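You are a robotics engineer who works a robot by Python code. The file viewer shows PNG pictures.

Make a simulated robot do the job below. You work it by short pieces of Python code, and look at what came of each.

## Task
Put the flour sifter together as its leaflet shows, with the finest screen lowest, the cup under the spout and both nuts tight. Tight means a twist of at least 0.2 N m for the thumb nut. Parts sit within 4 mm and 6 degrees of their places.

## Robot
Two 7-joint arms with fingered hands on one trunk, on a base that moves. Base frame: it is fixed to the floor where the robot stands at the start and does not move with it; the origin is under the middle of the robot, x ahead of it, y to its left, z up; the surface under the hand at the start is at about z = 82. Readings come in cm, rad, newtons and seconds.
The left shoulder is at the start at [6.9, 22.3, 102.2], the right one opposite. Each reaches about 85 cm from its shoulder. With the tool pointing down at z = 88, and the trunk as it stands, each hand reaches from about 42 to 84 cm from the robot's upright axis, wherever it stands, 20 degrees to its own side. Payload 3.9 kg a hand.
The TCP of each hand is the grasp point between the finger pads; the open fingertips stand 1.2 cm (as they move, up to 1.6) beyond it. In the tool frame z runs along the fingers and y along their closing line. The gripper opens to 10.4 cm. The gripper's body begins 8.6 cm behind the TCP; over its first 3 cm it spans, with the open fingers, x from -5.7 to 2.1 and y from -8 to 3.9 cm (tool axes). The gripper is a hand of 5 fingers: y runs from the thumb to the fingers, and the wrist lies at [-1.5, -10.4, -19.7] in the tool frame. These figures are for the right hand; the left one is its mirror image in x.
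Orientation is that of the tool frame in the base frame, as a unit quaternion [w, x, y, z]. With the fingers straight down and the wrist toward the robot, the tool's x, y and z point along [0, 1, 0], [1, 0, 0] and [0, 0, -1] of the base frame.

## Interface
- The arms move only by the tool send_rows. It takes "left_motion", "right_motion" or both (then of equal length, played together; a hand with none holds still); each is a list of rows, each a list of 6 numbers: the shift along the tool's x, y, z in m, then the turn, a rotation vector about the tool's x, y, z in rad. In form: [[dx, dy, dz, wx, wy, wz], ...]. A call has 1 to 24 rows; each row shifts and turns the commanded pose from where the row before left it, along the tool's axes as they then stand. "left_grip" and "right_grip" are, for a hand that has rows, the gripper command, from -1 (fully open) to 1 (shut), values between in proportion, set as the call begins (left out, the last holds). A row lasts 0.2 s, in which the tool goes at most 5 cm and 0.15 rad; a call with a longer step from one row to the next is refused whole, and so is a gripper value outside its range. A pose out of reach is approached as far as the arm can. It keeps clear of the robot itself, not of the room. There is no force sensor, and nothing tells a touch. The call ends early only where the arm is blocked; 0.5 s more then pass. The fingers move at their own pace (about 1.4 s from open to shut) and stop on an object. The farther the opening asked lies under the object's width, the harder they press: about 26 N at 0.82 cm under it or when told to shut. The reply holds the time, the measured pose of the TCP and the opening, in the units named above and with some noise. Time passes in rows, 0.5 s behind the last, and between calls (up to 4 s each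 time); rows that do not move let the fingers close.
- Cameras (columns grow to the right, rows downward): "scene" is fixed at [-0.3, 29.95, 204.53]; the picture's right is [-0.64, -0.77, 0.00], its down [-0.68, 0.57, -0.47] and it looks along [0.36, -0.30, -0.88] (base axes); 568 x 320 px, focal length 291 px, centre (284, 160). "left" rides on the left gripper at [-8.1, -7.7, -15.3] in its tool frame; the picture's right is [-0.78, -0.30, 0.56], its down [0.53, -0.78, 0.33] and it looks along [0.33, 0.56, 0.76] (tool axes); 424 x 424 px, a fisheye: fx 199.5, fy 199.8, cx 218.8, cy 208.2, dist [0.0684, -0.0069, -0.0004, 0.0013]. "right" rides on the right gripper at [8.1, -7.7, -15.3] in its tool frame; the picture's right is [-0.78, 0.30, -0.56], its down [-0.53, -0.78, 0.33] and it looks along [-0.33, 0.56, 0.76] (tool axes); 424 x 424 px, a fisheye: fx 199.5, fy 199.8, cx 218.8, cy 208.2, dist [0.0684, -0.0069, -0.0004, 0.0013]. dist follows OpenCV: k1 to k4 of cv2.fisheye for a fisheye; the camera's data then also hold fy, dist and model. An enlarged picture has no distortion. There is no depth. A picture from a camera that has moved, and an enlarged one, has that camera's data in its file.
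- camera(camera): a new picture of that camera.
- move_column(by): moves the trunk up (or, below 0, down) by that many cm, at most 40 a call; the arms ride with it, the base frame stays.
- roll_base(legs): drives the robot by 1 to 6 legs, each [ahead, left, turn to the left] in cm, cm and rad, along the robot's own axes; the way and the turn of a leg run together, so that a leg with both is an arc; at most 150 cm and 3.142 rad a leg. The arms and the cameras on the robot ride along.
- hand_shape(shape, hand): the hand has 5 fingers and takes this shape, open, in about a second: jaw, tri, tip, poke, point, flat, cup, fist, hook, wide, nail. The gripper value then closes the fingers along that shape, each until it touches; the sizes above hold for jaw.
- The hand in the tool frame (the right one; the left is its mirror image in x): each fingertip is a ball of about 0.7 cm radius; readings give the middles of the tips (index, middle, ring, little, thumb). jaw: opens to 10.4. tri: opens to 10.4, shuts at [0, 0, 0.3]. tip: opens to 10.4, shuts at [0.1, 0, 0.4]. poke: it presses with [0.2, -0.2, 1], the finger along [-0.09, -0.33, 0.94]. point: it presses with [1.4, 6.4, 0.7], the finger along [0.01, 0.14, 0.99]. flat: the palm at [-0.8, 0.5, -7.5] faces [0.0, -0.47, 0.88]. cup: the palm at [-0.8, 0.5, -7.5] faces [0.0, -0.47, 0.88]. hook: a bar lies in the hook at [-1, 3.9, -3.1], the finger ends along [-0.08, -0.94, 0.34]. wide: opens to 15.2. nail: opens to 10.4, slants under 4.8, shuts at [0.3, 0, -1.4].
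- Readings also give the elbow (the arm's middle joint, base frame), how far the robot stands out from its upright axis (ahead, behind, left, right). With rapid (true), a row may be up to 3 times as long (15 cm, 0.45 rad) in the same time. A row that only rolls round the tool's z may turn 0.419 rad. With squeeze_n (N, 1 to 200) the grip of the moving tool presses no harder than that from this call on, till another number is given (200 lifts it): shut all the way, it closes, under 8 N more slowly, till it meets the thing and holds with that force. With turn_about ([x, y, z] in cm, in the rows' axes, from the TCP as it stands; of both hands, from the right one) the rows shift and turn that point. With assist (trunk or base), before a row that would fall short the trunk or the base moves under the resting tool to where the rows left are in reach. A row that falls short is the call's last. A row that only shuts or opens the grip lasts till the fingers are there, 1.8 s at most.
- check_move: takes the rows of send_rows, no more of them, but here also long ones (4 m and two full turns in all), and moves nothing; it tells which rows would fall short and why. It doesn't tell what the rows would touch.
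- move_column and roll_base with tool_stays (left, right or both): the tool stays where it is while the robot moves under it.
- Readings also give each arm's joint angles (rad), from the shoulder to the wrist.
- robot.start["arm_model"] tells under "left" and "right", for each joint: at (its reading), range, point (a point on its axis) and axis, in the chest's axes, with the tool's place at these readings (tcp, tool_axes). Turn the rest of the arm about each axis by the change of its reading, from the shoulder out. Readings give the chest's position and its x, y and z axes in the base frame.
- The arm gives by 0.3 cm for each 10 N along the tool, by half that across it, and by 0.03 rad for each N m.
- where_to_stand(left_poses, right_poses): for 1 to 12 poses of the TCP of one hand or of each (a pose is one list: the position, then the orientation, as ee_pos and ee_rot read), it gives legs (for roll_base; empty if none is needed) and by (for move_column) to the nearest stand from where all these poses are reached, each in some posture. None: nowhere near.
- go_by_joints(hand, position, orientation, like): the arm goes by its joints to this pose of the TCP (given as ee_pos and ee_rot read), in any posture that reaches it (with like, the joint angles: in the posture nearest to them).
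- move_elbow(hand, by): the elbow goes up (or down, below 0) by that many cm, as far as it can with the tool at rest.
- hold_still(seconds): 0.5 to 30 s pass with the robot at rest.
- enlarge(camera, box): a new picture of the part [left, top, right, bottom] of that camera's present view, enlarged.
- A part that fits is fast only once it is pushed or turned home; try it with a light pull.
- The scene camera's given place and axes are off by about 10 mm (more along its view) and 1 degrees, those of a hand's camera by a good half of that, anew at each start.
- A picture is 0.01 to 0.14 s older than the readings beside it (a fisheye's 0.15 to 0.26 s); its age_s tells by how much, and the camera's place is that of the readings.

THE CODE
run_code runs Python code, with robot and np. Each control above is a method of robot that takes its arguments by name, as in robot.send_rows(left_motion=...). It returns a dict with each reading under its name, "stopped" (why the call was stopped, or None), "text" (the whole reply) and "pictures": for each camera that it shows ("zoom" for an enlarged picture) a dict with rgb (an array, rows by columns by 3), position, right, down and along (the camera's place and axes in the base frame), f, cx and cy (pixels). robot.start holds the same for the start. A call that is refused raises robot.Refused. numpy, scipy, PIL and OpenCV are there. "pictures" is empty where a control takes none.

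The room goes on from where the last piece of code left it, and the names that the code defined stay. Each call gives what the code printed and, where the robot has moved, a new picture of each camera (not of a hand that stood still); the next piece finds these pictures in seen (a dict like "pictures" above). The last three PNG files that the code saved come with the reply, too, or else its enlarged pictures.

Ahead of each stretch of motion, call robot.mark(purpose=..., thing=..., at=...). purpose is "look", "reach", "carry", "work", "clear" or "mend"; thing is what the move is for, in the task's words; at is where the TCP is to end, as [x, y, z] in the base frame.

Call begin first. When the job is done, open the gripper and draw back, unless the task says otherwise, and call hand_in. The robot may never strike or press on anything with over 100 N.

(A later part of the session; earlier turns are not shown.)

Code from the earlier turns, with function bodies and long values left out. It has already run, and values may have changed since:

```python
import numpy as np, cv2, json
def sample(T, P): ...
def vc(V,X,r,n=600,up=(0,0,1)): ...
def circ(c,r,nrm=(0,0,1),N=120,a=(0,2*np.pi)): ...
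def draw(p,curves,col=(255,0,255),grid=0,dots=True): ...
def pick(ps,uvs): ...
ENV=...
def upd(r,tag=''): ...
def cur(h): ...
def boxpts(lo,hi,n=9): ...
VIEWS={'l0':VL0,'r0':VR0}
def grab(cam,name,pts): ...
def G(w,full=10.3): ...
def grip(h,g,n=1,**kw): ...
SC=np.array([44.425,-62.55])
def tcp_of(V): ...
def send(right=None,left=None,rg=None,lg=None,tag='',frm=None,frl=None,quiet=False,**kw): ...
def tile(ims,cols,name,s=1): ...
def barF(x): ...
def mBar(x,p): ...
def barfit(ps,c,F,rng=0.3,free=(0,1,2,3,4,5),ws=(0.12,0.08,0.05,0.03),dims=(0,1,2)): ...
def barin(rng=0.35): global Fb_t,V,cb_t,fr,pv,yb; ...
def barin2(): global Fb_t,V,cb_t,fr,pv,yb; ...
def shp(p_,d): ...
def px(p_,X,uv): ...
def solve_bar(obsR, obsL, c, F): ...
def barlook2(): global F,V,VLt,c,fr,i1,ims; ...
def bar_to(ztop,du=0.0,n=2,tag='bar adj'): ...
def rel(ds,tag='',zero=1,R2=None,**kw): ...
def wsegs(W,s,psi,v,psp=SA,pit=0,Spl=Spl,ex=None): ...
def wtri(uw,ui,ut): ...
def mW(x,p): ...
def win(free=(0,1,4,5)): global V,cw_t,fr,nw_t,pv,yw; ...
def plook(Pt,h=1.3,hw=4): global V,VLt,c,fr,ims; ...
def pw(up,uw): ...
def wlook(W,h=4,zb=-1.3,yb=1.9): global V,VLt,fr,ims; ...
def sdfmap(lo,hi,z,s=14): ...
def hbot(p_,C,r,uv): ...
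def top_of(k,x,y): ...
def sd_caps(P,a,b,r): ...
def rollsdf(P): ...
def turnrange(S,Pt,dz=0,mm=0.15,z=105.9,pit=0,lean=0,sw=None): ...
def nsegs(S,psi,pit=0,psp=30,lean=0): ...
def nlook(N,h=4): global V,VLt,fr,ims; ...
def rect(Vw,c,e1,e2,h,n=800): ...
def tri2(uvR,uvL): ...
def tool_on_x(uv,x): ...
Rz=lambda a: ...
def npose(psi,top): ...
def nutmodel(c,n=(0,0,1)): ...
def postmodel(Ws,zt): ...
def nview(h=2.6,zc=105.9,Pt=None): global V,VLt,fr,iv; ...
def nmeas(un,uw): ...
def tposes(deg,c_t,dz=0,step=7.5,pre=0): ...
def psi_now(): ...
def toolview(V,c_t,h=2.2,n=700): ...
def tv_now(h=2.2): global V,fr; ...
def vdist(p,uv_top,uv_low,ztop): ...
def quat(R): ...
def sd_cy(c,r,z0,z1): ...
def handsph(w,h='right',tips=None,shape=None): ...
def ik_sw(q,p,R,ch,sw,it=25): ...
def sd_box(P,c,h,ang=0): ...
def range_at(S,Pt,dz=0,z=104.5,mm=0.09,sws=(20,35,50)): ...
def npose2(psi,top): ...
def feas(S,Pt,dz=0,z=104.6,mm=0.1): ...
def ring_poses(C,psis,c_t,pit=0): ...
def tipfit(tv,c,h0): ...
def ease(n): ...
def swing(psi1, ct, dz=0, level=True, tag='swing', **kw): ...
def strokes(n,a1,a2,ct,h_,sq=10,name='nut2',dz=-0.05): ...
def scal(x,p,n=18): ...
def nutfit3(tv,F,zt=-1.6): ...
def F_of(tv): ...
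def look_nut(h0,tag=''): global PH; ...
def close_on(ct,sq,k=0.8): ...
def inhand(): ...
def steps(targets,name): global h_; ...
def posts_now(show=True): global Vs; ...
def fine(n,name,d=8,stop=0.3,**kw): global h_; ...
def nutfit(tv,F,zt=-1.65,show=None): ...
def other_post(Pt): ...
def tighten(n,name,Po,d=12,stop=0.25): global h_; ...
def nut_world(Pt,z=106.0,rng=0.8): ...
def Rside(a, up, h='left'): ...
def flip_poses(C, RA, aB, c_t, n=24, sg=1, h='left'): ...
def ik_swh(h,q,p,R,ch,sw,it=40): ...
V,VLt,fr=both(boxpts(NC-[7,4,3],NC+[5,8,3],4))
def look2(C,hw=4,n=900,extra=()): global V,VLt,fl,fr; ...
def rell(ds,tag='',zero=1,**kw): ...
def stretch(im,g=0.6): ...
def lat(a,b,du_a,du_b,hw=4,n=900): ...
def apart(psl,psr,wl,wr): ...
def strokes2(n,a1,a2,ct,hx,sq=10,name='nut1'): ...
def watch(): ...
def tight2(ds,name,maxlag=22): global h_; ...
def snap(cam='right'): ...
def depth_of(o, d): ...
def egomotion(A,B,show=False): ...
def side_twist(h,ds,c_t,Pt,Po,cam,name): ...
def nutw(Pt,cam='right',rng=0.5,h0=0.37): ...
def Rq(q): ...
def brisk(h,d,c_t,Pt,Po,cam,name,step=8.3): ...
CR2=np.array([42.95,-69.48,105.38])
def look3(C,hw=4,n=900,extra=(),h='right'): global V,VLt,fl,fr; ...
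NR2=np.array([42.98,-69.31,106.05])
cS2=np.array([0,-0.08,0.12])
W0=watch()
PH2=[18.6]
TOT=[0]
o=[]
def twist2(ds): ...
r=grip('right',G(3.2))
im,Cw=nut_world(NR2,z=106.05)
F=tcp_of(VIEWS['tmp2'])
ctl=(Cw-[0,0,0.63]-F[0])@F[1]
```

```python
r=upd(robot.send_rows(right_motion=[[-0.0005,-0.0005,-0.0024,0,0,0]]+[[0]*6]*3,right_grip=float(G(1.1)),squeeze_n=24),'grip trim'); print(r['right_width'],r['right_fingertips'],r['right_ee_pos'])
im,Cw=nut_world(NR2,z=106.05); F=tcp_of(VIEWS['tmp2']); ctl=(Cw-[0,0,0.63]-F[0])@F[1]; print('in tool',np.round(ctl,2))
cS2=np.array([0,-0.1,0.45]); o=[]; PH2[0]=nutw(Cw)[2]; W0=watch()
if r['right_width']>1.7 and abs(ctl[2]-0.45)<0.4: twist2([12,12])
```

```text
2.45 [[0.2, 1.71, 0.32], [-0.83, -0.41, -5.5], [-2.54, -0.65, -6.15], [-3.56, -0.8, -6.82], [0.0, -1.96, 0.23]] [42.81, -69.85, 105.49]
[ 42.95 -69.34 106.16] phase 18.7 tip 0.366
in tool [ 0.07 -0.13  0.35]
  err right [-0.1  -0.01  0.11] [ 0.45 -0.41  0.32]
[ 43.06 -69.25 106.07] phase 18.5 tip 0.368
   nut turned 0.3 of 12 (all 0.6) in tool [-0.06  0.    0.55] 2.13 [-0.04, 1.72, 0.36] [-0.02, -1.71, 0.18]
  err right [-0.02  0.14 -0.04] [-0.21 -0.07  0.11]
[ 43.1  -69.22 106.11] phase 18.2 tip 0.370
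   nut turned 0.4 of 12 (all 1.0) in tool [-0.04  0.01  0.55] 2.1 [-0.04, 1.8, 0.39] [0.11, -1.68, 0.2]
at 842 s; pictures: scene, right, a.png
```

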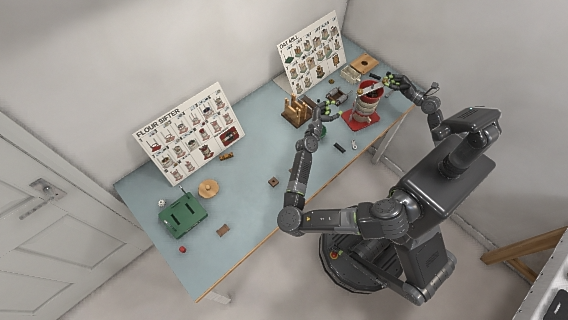

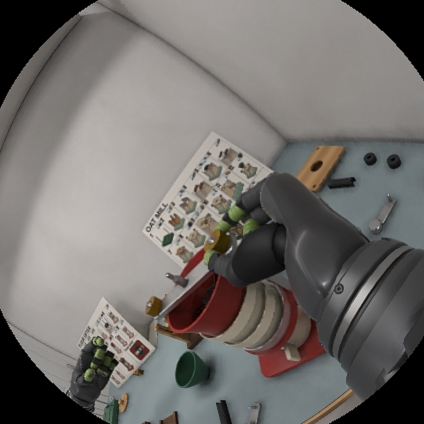

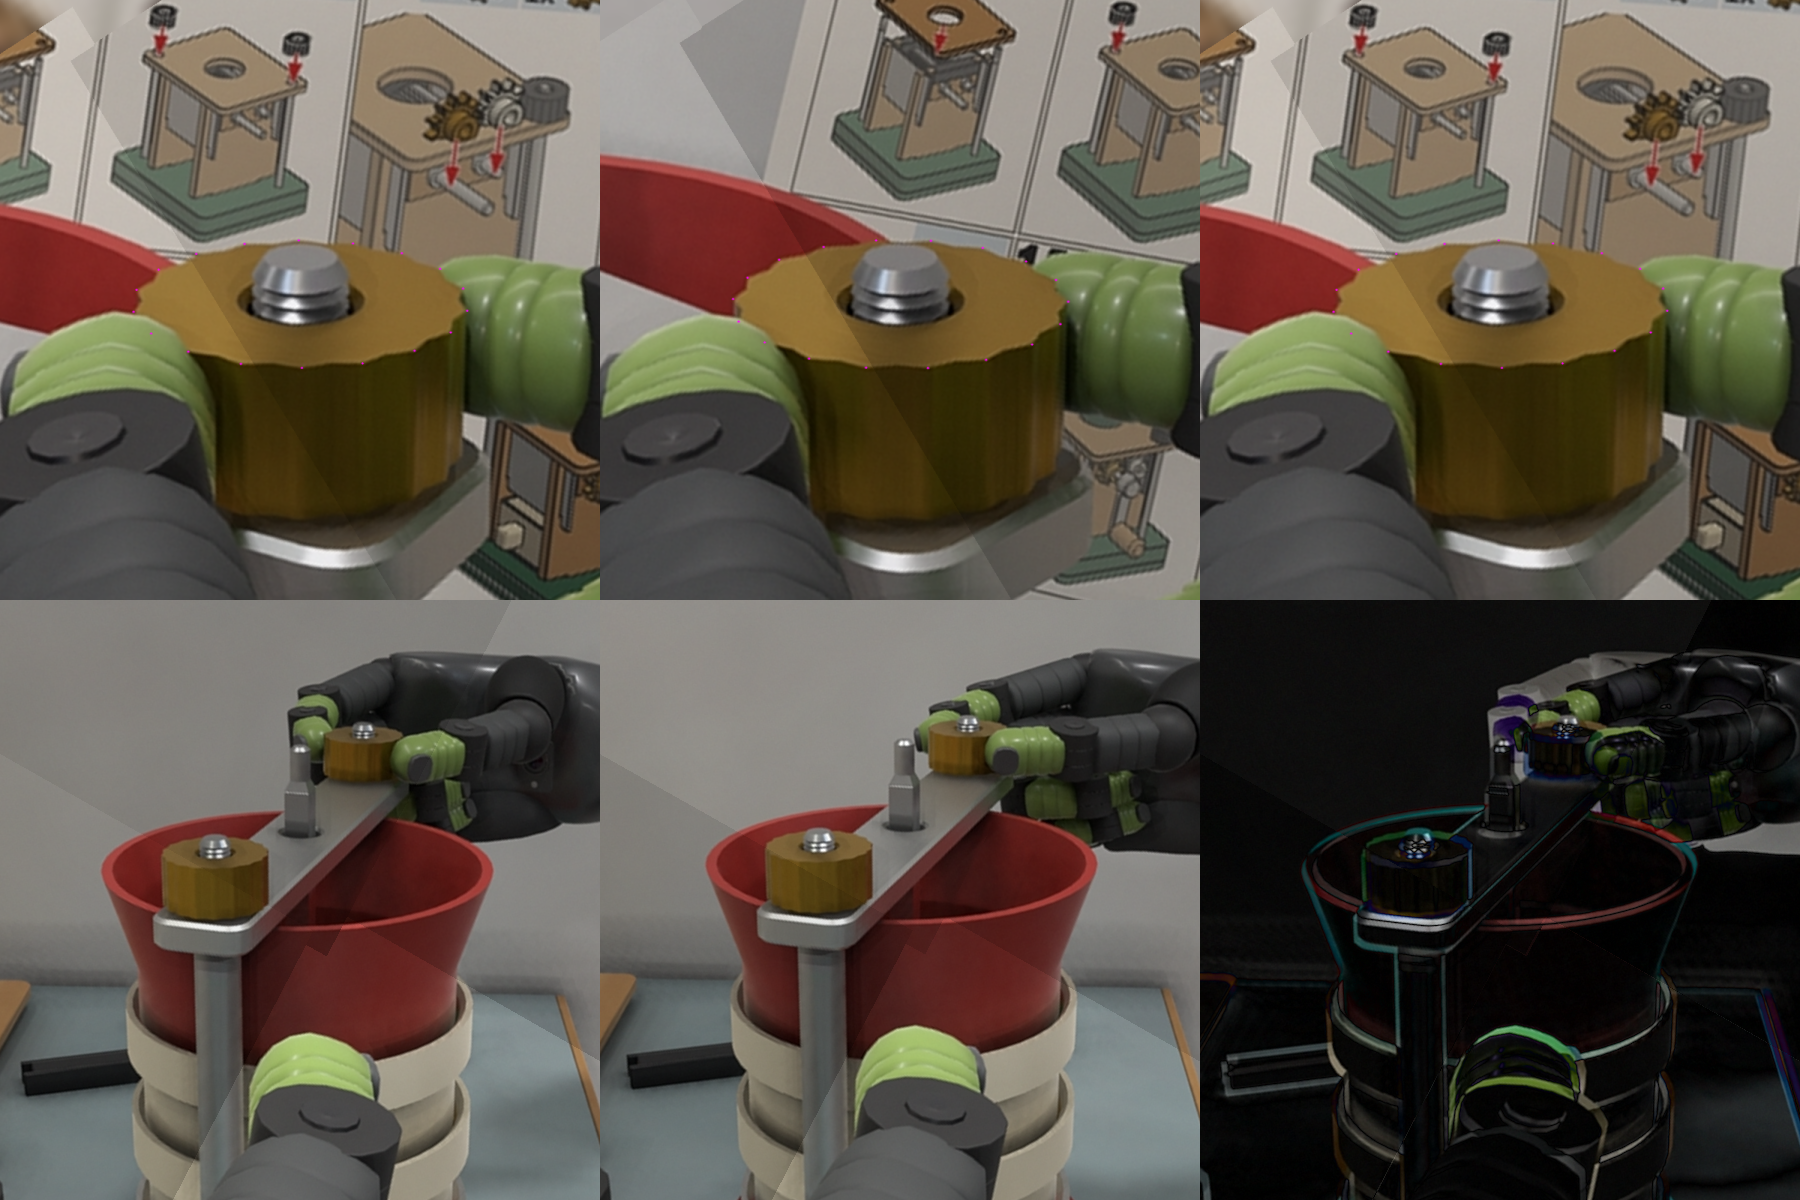

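```python
r=grip('right',G(3.2))
im,Cw=nut_world(NR2,z=106.05); F=tcp_of(VIEWS['tmp2']); ctl=(Cw-[0,0,0.63]-F[0])@F[1]; print('in tool',np.round(ctl,2))
p,R=cur('right'); C=p+R@ctl; cT=np.array([0.0,-0.08,0.22])
ps=[(C-(Rz(29*f)@R)@(ctl+(cT-ctl)*f),Rz(29*f)@R) for f in ease(5)]
r=send(right=ps+ps[-1:],frm=(p,R),tag='nut2 back',quiet=True)
im,Cw=nut_world(NR2,z=106.05); F=tcp_of(VIEWS['tmp2']); ctl=(Cw-[0,0,0.63]-F[0])@F[1]; print('in tool',np.round(ctl,2))
e=(ctl-cT)*0.8; e=e if np.linalg.norm(e)>0.1 else e*0
r=upd(robot.send_rows(right_motion=[[float(e[0]/100),float(e[1]/100),float(e[2]/100),0,0,0]]+[[0]*6]*6,right_grip=float(G(1.0)),squeeze_n=25),'grip trim'); print(r['right_width'],r['right_fingertips'],r['right_ee_pos'])
im,Cw=nut_world(NR2,z=106.05); F=tcp_of(VIEWS['tmp2']); ctl=(Cw-[0,0,0.63]-F[0])@F[1]; print('in tool',np.round(ctl,2))
a,b=look3(CR2+[0,0.3,0],hw=4,extra=[circ(Cw,1.3)])
```

```text
grip t 843.4 None w 3.16 [[0.01, 2.28, 0.4], [-0.93, -0.53, -5.29], [-2.47, -0.48, -6.2], [-3.56, -0.73, -6.81], [0.15, -2.31, 0.24]]
[ 43.11 -69.22 106.12] phase 18.4 tip 0.384
in tool [-0.07 -0.14  0.54]
  err right [-0.09  0.07  0.  ] [0.07 0.37 0.06]
[ 42.95 -69.18 106.21] phase 18.3 tip 0.374
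in tool [ 0.17 -0.09  0.29]
1.74 [[0.03, 1.52, 0.48], [-0.76, -0.43, -5.76], [-2.54, -0.52, -6.59], [-3.64, -0.71, -6.95], [0.01, -1.84, 0.33]] [42.97, -69.37, 105.38]
[ 43.   -69.21 106.16] phase 18.5 tip 0.366
in tool [ 0.04 -0.11  0.08]
tips [[44.68, -69.32, 105.52], [41.42, -68.46, 105.52]]
at 847 s; pictures: scene, right, a.png
```

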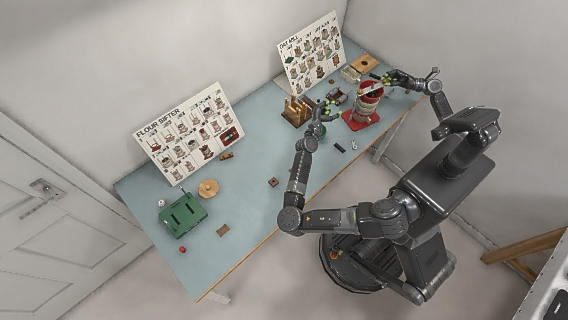

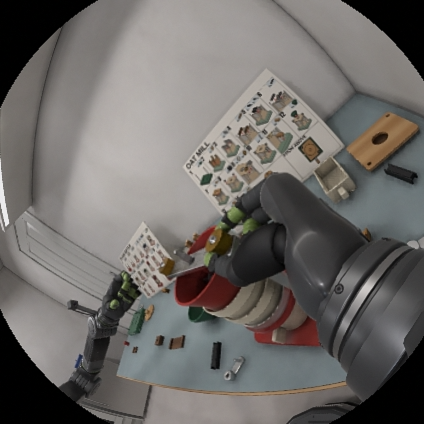

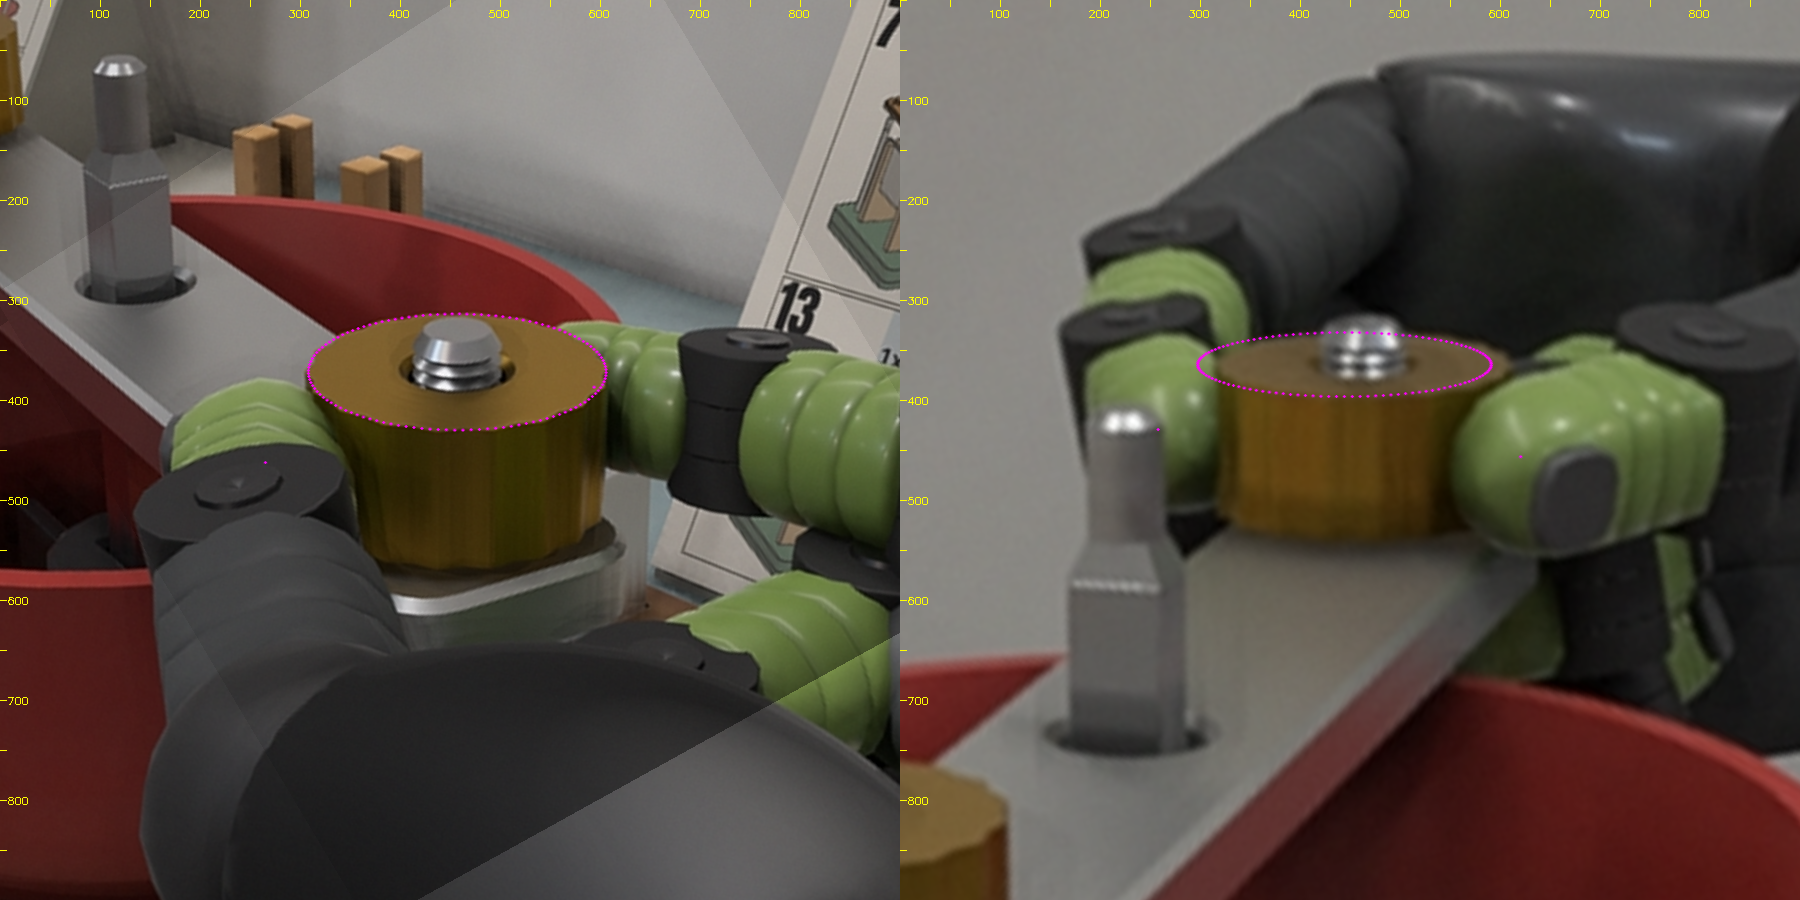

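```python
cS2=np.array([0,-0.11,0.15]); o=[]; PH2[0]=nutw(Cw)[2]; W0=watch(); TOT[0]=0
twist2([15,15])
```

```text
err right [-0.03  0.17  0.  ] [ 0.05 -0.12  0.55]
[ 43.03 -69.3  106.15] phase 18.3 tip 0.364
   nut turned 0.5 of 15 (all 0.5) in tool [ 0.02  0.02 -0.06] 1.67 [0.03, 1.52, 0.48] [-0.05, -1.61, 0.35]
  err right [ 0.24 -0.12  0.24] [-0.03 -0.15 -0.38]
[ 42.74 -69.79 106.2 ] phase 13.2 tip 0.365
   nut turned 4.9 of 15 (all 5.4) in tool [-0.14  0.04 -0.57] 1.28 [0.2, 1.16, 0.42] [-0.15, -1.18, 0.26]
at 850 s; pictures: scene, right, a.png
```

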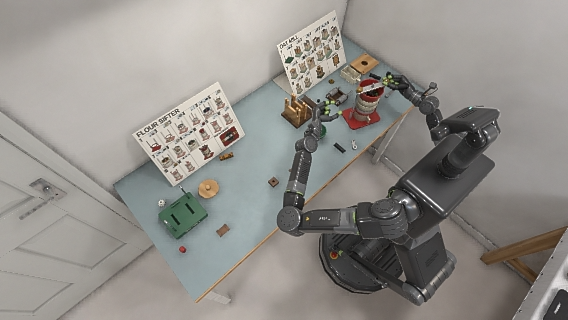

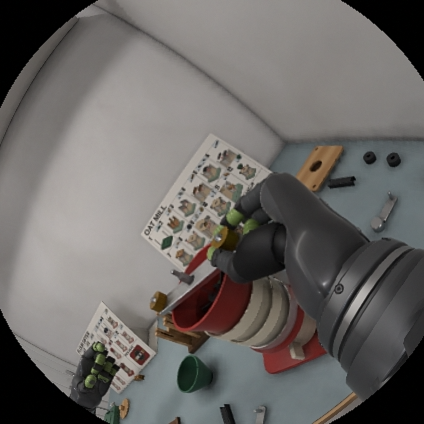

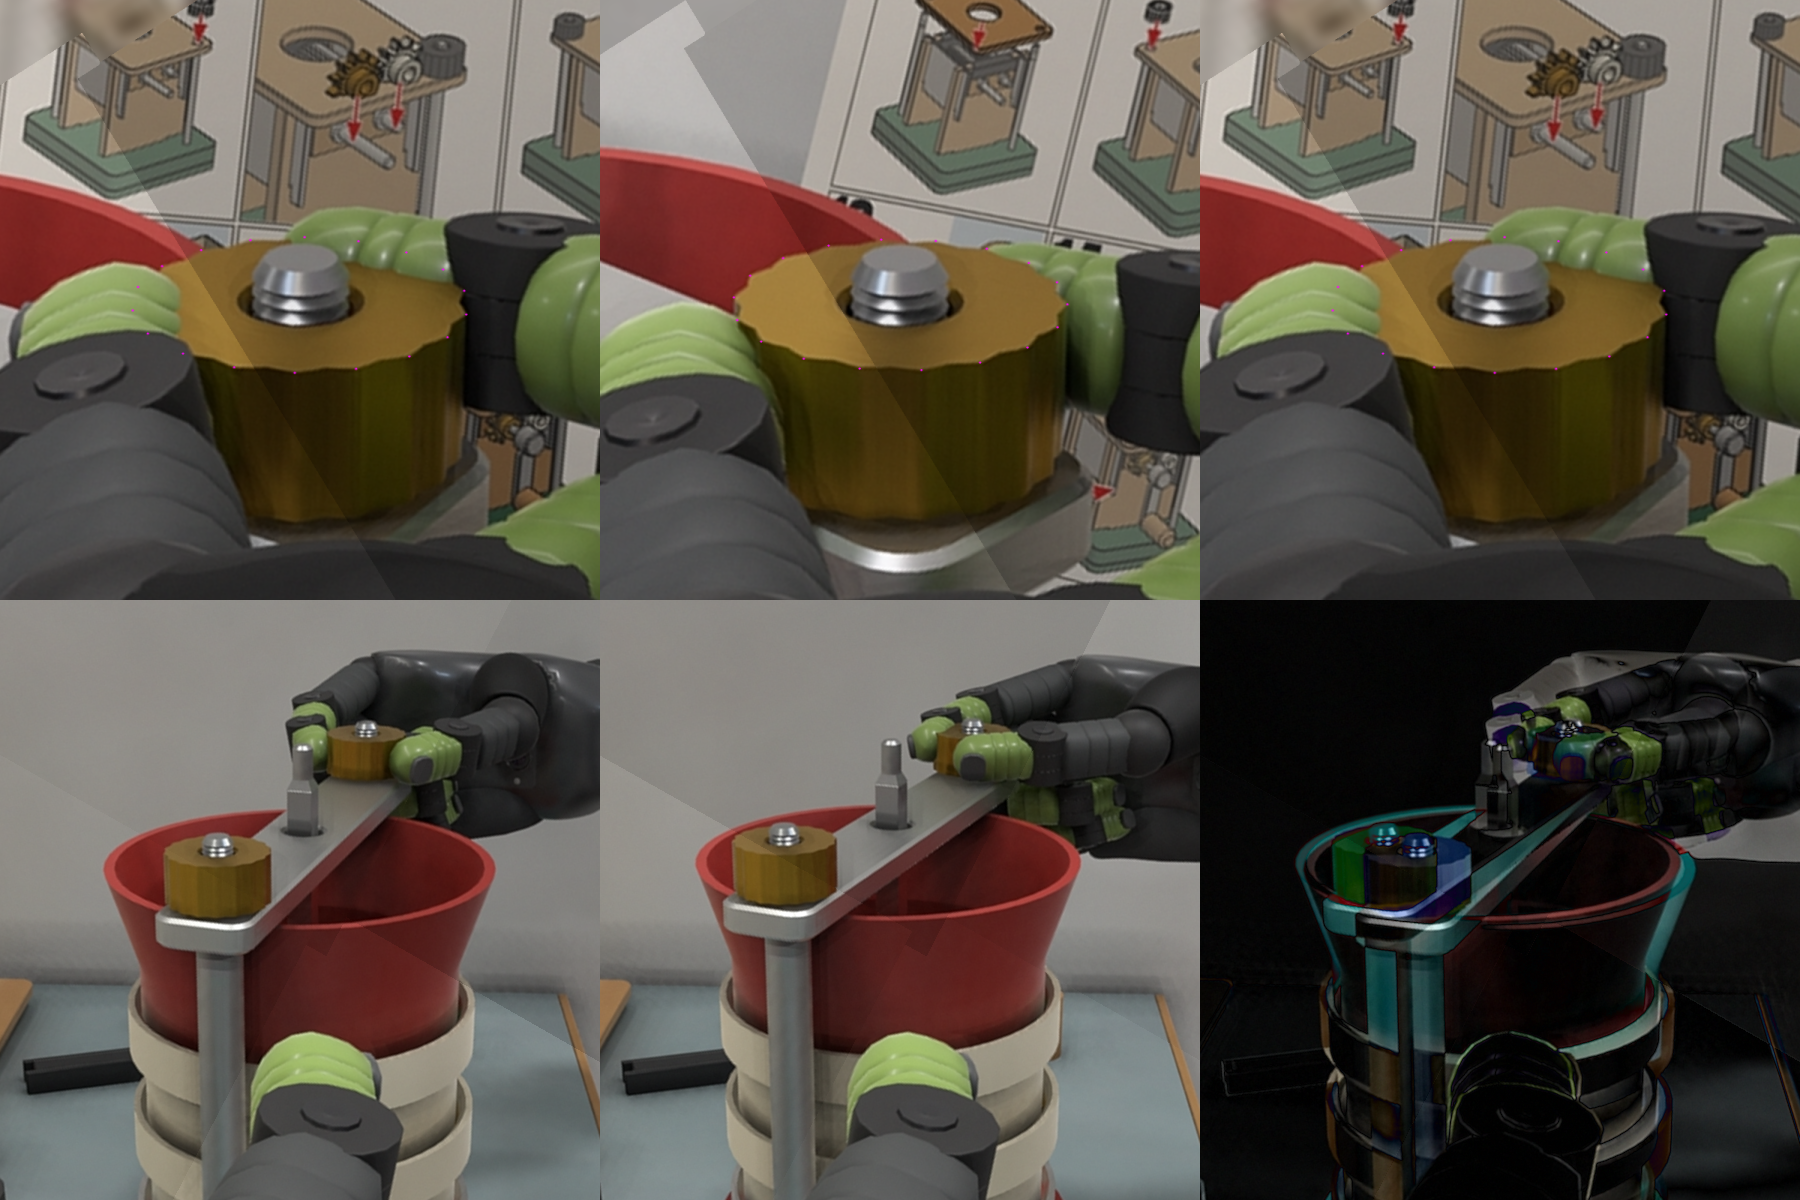

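```python
robot.mark(purpose='clear',thing='thumb nut',at=[40,-73,107])
r=grip('right',G(4.2),n=3)
im,Cw=nut_world(NR2,z=106.05)
W=watch(); Cc=np.array([44.4,-62.6,93]); Vl=grab('left','tmpl',boxpts(Cc-[10,12,12],Cc+[10,12,15],4)); Vr=grab('right','tmp',boxpts(Cc-[10,12,12],Cc+[10,12,15],4))
tile([draw(vc(Vl,Cc,17,900),[]),draw(vc(Vr,Cc,17,900),[]),cv2.resize(W,(900,900)),cv2.resize(cv2.absdiff(W,W0),(900,900))],2,'a.png')
```

```text
grip t 851.4 None w 4.4 [[-0.02, 2.85, 0.43], [-0.87, -0.43, -4.62], [-2.49, -0.59, -5.63], [-3.61, -0.8, -6.18], [-0.05, -3.03, 0.23]]
[ 42.67 -69.57 106.01] phase 13.4 tip 0.379
at 851 s; pictures: scene, right, a.png
```

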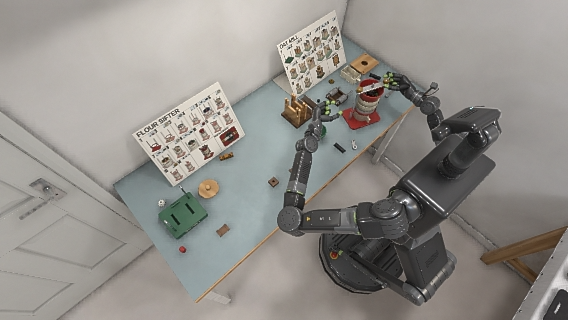

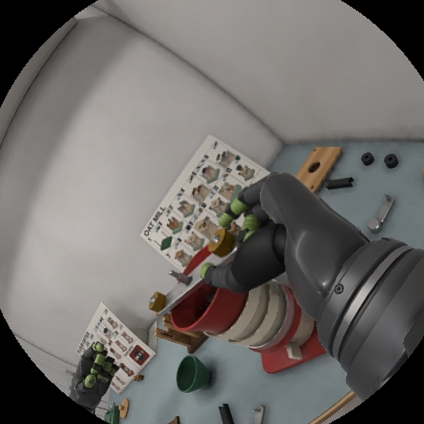

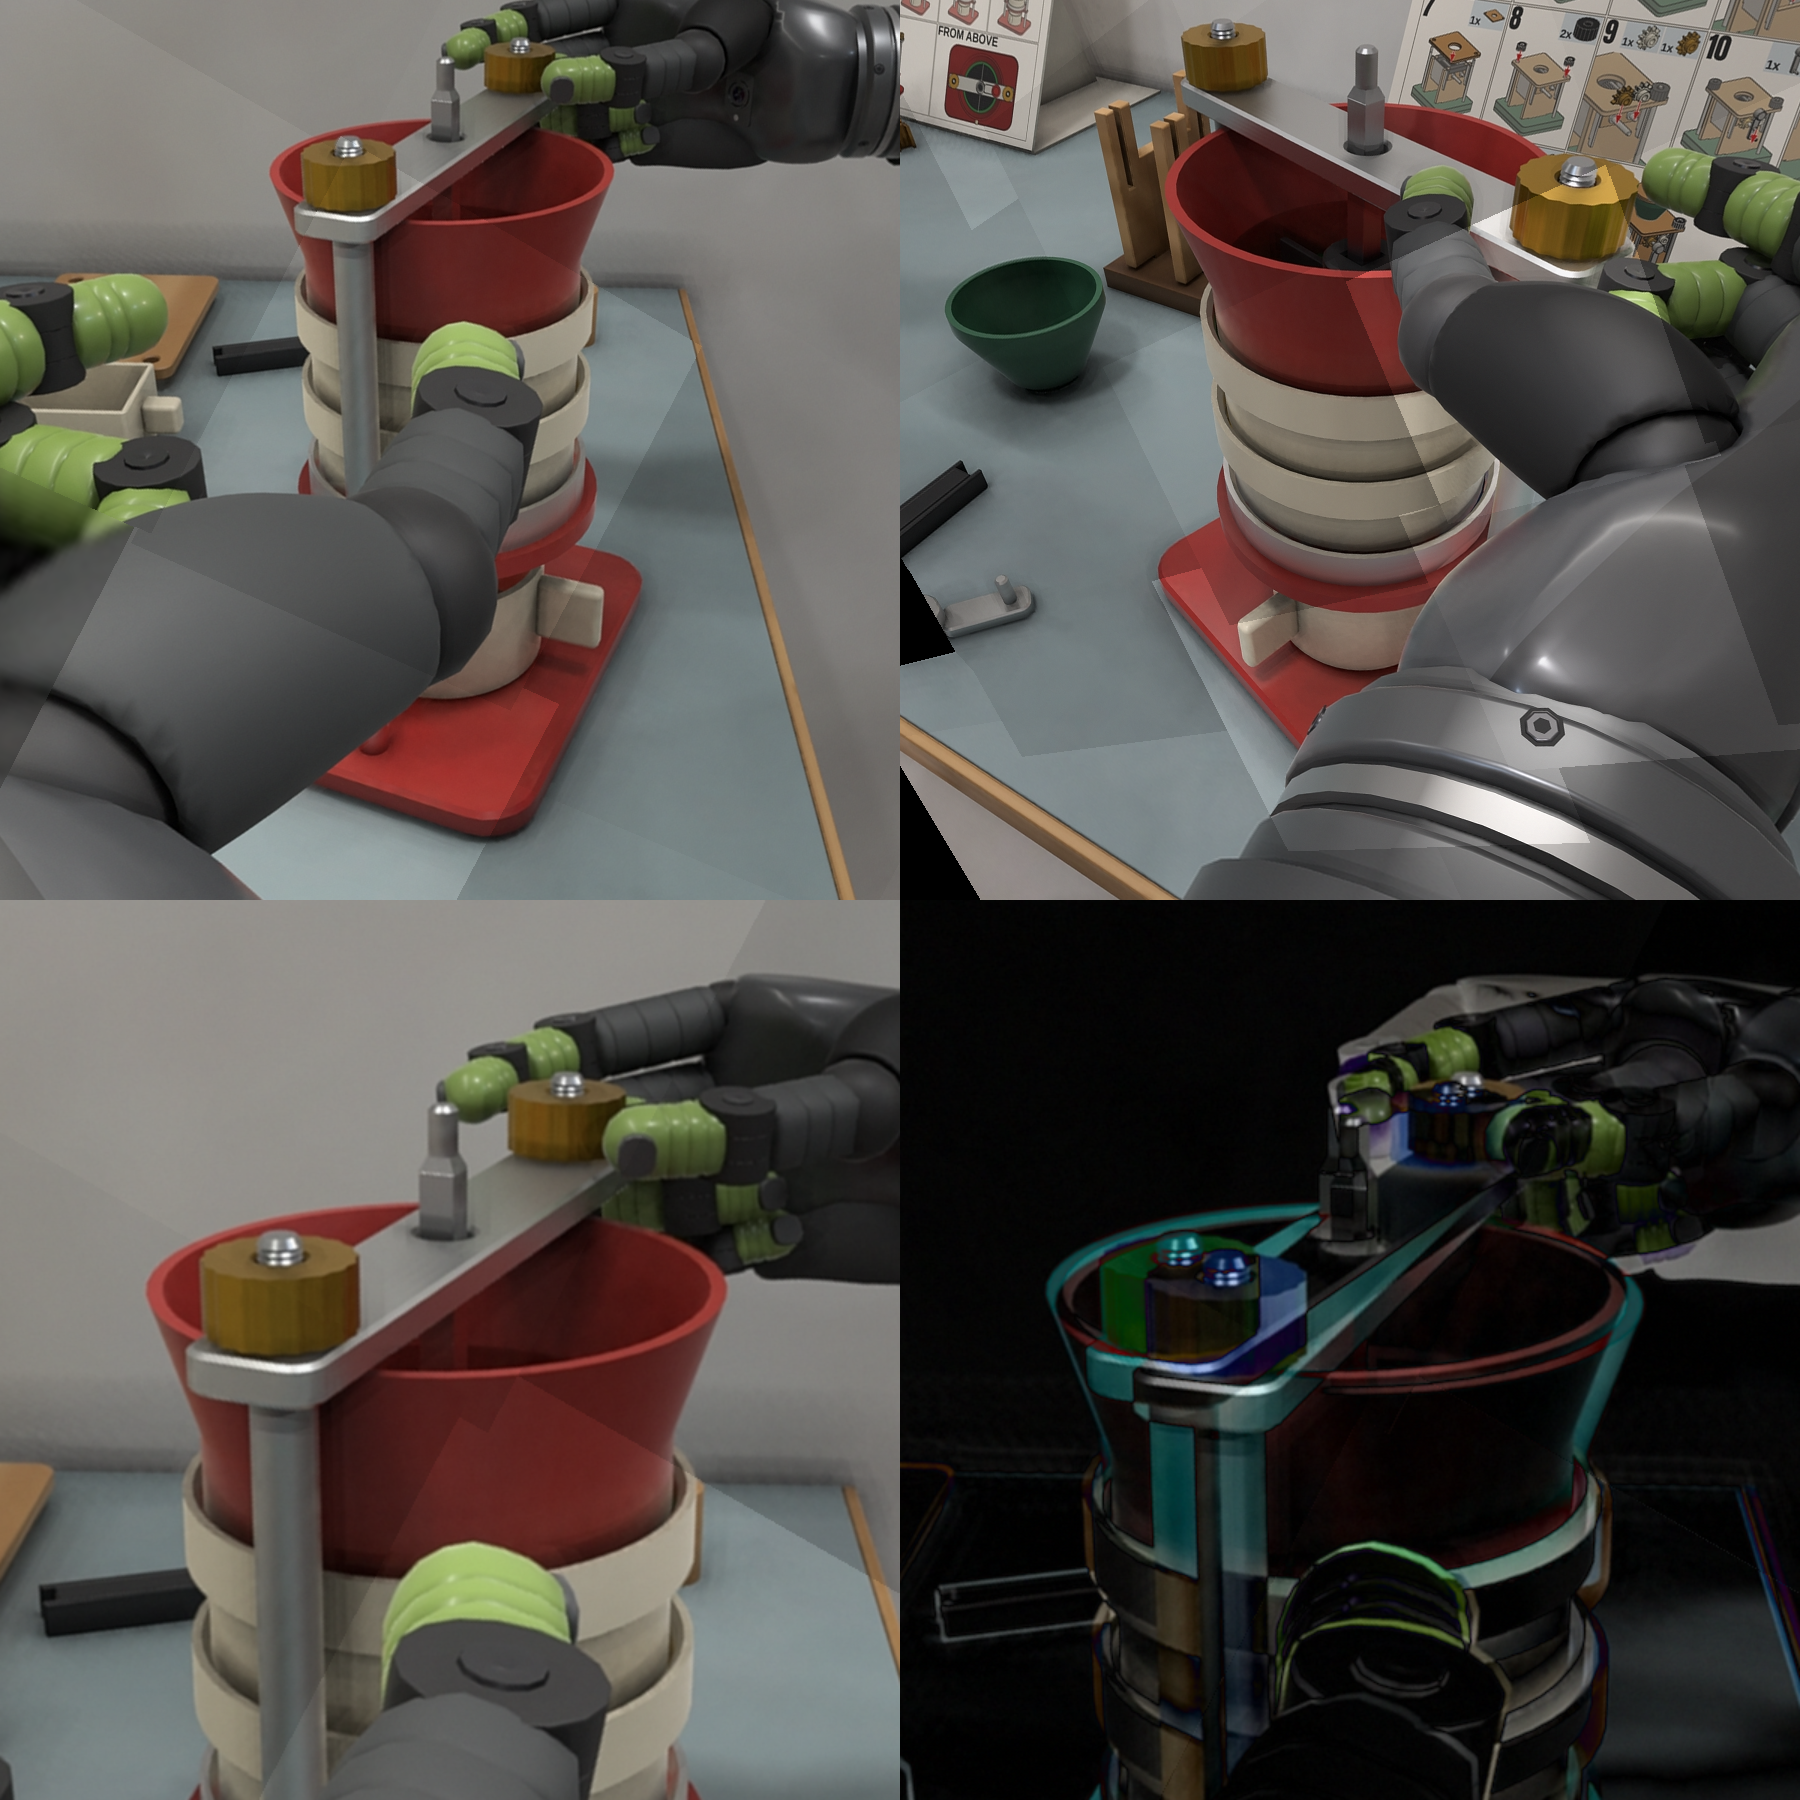

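```python
im,CwR=nut_world(np.array([42.7,-69.55,106.0])); im2,CwL=nut_world(np.array([46.65,-56.2,106.0]),rng=1.0)
K=np.array([35,-47.6,82.5]); Vr=grab('right','r60',boxpts(K-[8,8,1],K+[8,8,2],3)); Vl=grab('left','l60',boxpts(K-[8,8,1],K+[8,8,2],3))
ka,kb=vc(Vr,K,5,900),vc(Vl,K,5,900); tile([draw(ka,[],grid=50),draw(kb,[],grid=50),im,im2],2,'a.png')
```

```text
[ 42.66 -69.57 106.01] phase 13.5 tip 0.380
[ 46.81 -56.4  106.02] phase 11.1 tip 0.189
at 851 s; pictures: a.png
```

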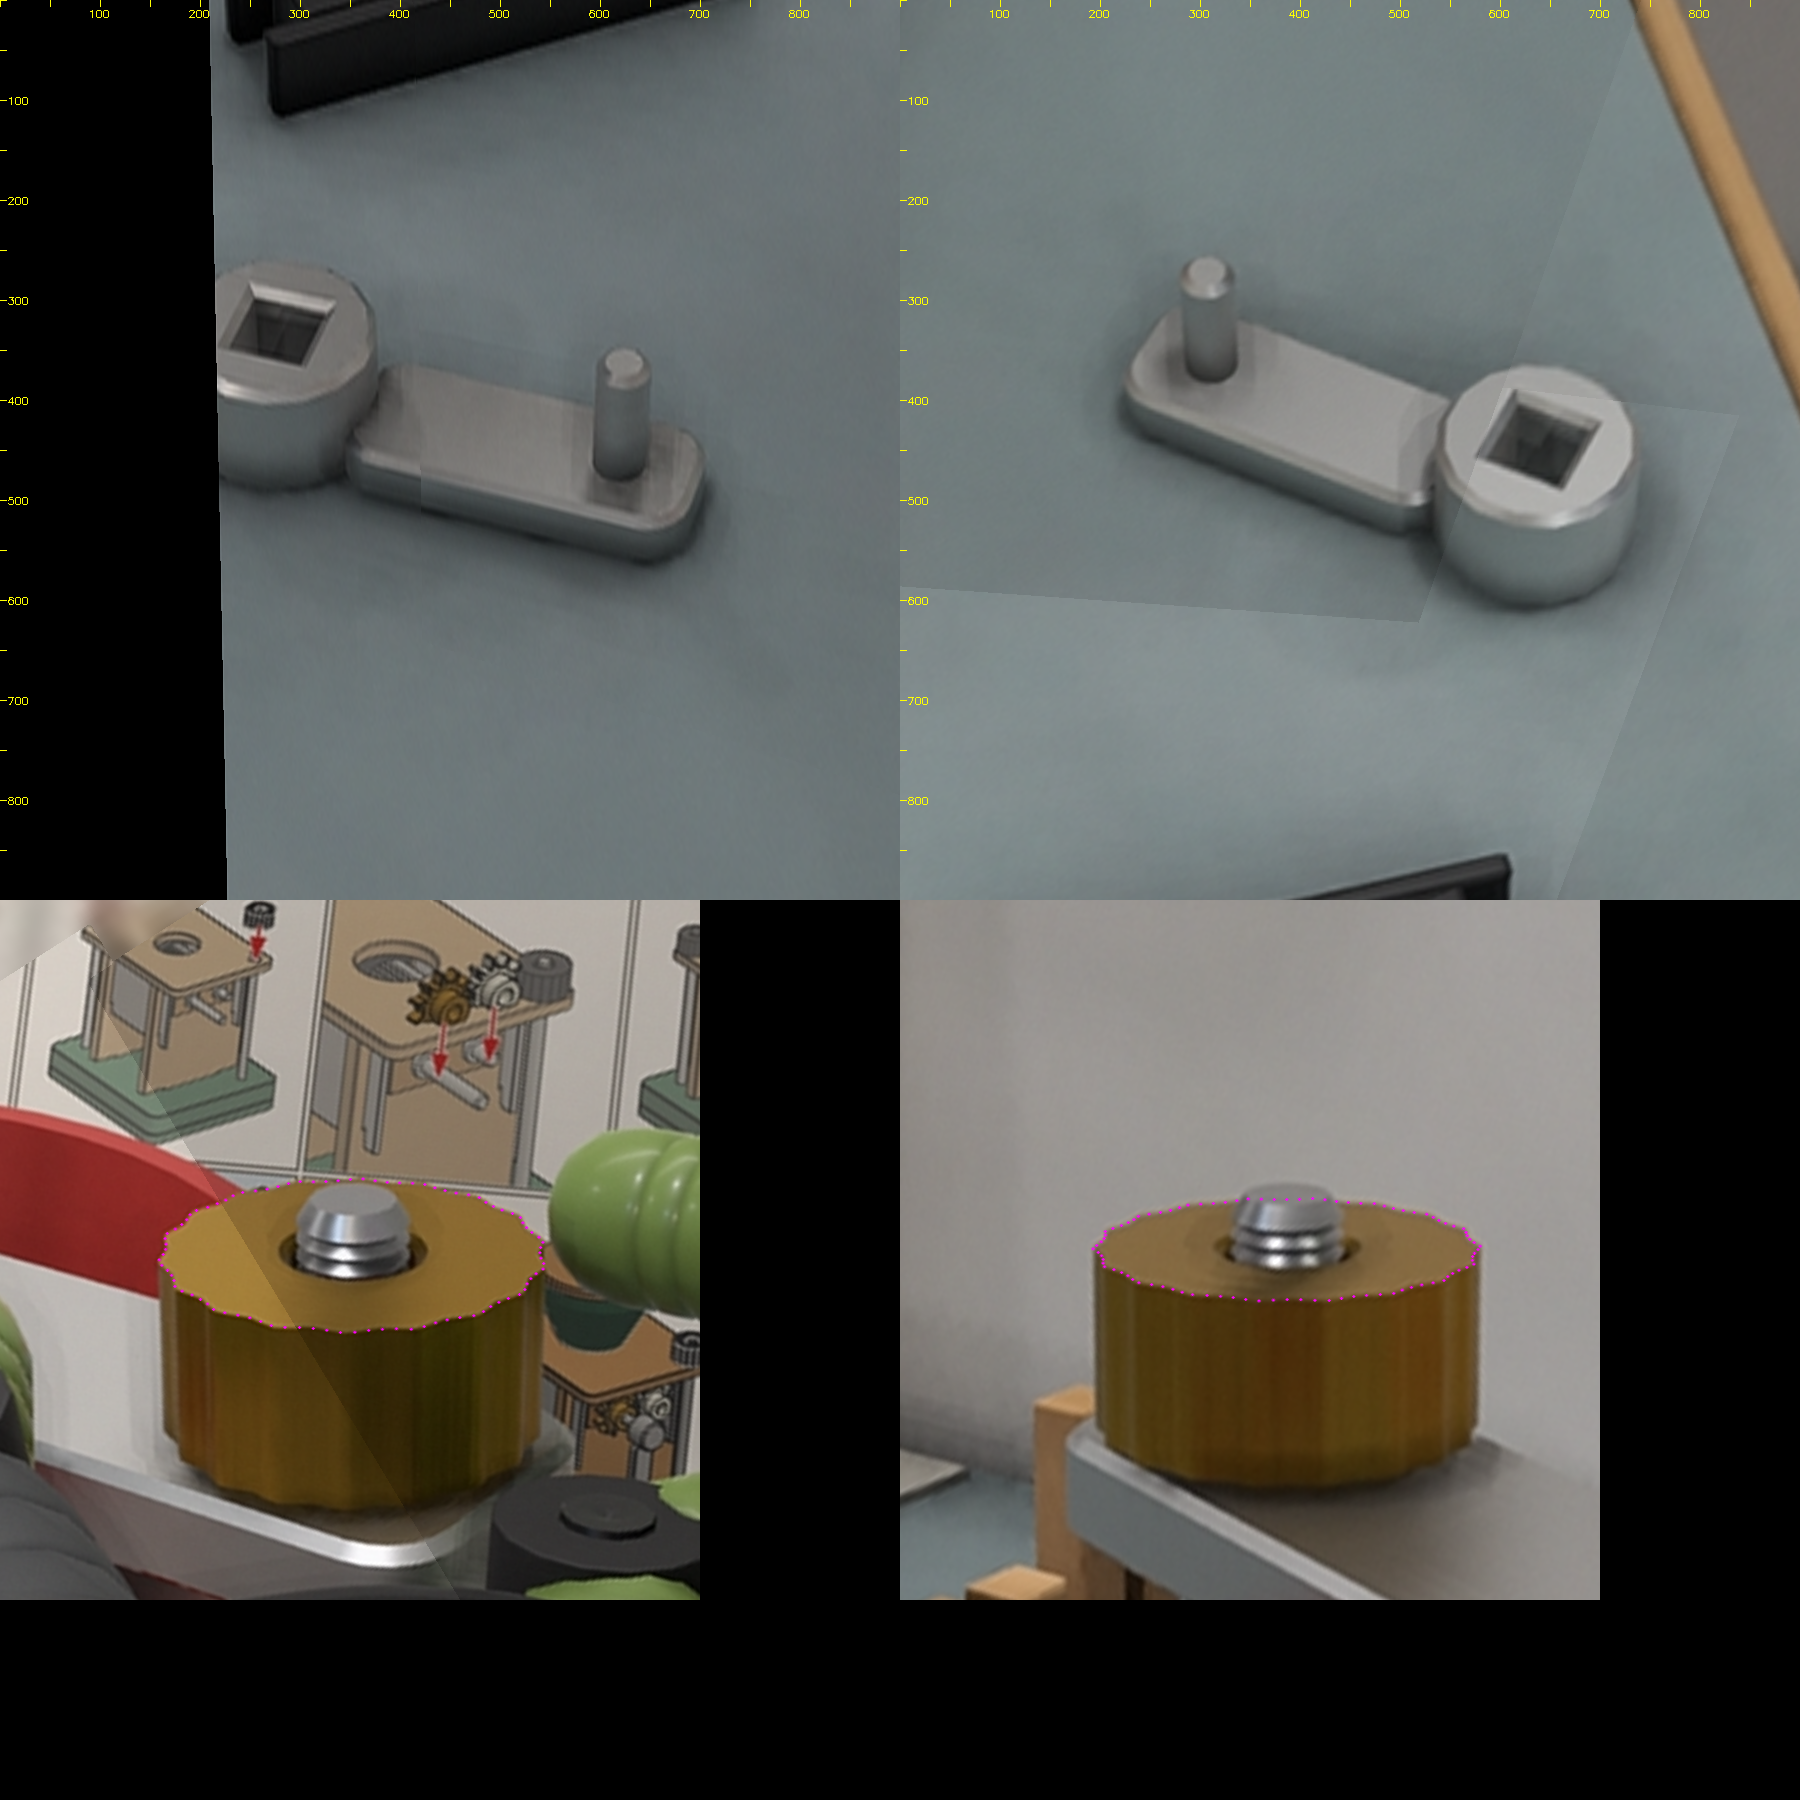

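```python
SC_old=np.array(SC,float)[:2].copy(); mid_old=np.array([44.40,-62.685]); mid_new=np.array([44.68,-63.2]); dA=-5.2
def moved(f,m0=mid_old,m1=mid_new,a=dA):
    Q=Rz(-a)
    return lambda P: f((P-np.r_[m1,0])@Q.T+np.r_[m0,0])
for k in ['plate','postL','postR','sring','funnel','cup','shaft','sp1','ring1','hopper','bar','nutL','nutR']: ENV[k]=moved(ENV[k])
SC=mid_new.copy(); SA=-17.2
H=pick([ka,kb],[(277,327),(638,441)]); Pn=pick([ka,kb],[(624,361),(307,272)]); Pb=pick([ka,kb],[(619,460),(310,362)])
for nm,uvs in (('c1',((253,284),(666,489))),('c2',((336,301),(577,457))),('c3',((303,366),(615,391))),('c4',((219,347),(702,422)))): pick([ka,kb],uvs)
d=Pn-H; print('arm az',np.degrees(np.arctan2(d[1],d[0])),np.linalg.norm(d[:2]))
# orthographic-like top views at the arm's and hub's heights
def topview(V,C,z,hw,n=900,ang=0):
    u,v=np.meshgrid(np.linspace(-hw,hw,n),np.linspace(-hw,hw,n)); Q=Rz(ang); P=np.r_[C[:2],z]+u[...,None]*Q[:,0]-v[...,None]*Q[:,1]
    im=sample(V.tiles(),P).copy()
    for k in np.arange(-hw,hw+0.01,0.5):
        x=int((k+hw)/2/hw*(n-1)); L=14 if abs(k-round(k))<0.01 else 6; cv2.line(im,(x,0),(x,L),(255,255,0),1); cv2.line(im,(0,x),(L,x),(255,255,0),1)
    return im
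aa=np.degrees(np.arctan2(d[1],d[0])); Cm=H+0.45*d
tile([topview(Vl,Cm,Pb[2],4,ang=aa),topview(Vr,Cm,Pb[2],4,ang=aa),topview(Vl,Cm,H[2],4,ang=aa),topview(Vl,Cm,81.9,4,ang=aa)],2,'a.png')
```

```text
[ 33.32 -46.35  83.83] [0.11 0.11]
[ 36.43 -48.78  84.57] [0.1 0.1]
[ 36.44 -48.78  83.01] [0.09 0.09]
[ 33.23 -45.65  83.86] [0.15 0.15]
[ 34.03 -46.24  83.88] [0.12 0.12]
[ 33.4  -47.03  83.86] [0.1 0.1]
[ 32.61 -46.44  83.85] [0.13 0.13]
arm az -37.973185580333606 3.951040678351344
at 851 s; pictures: a.png
```

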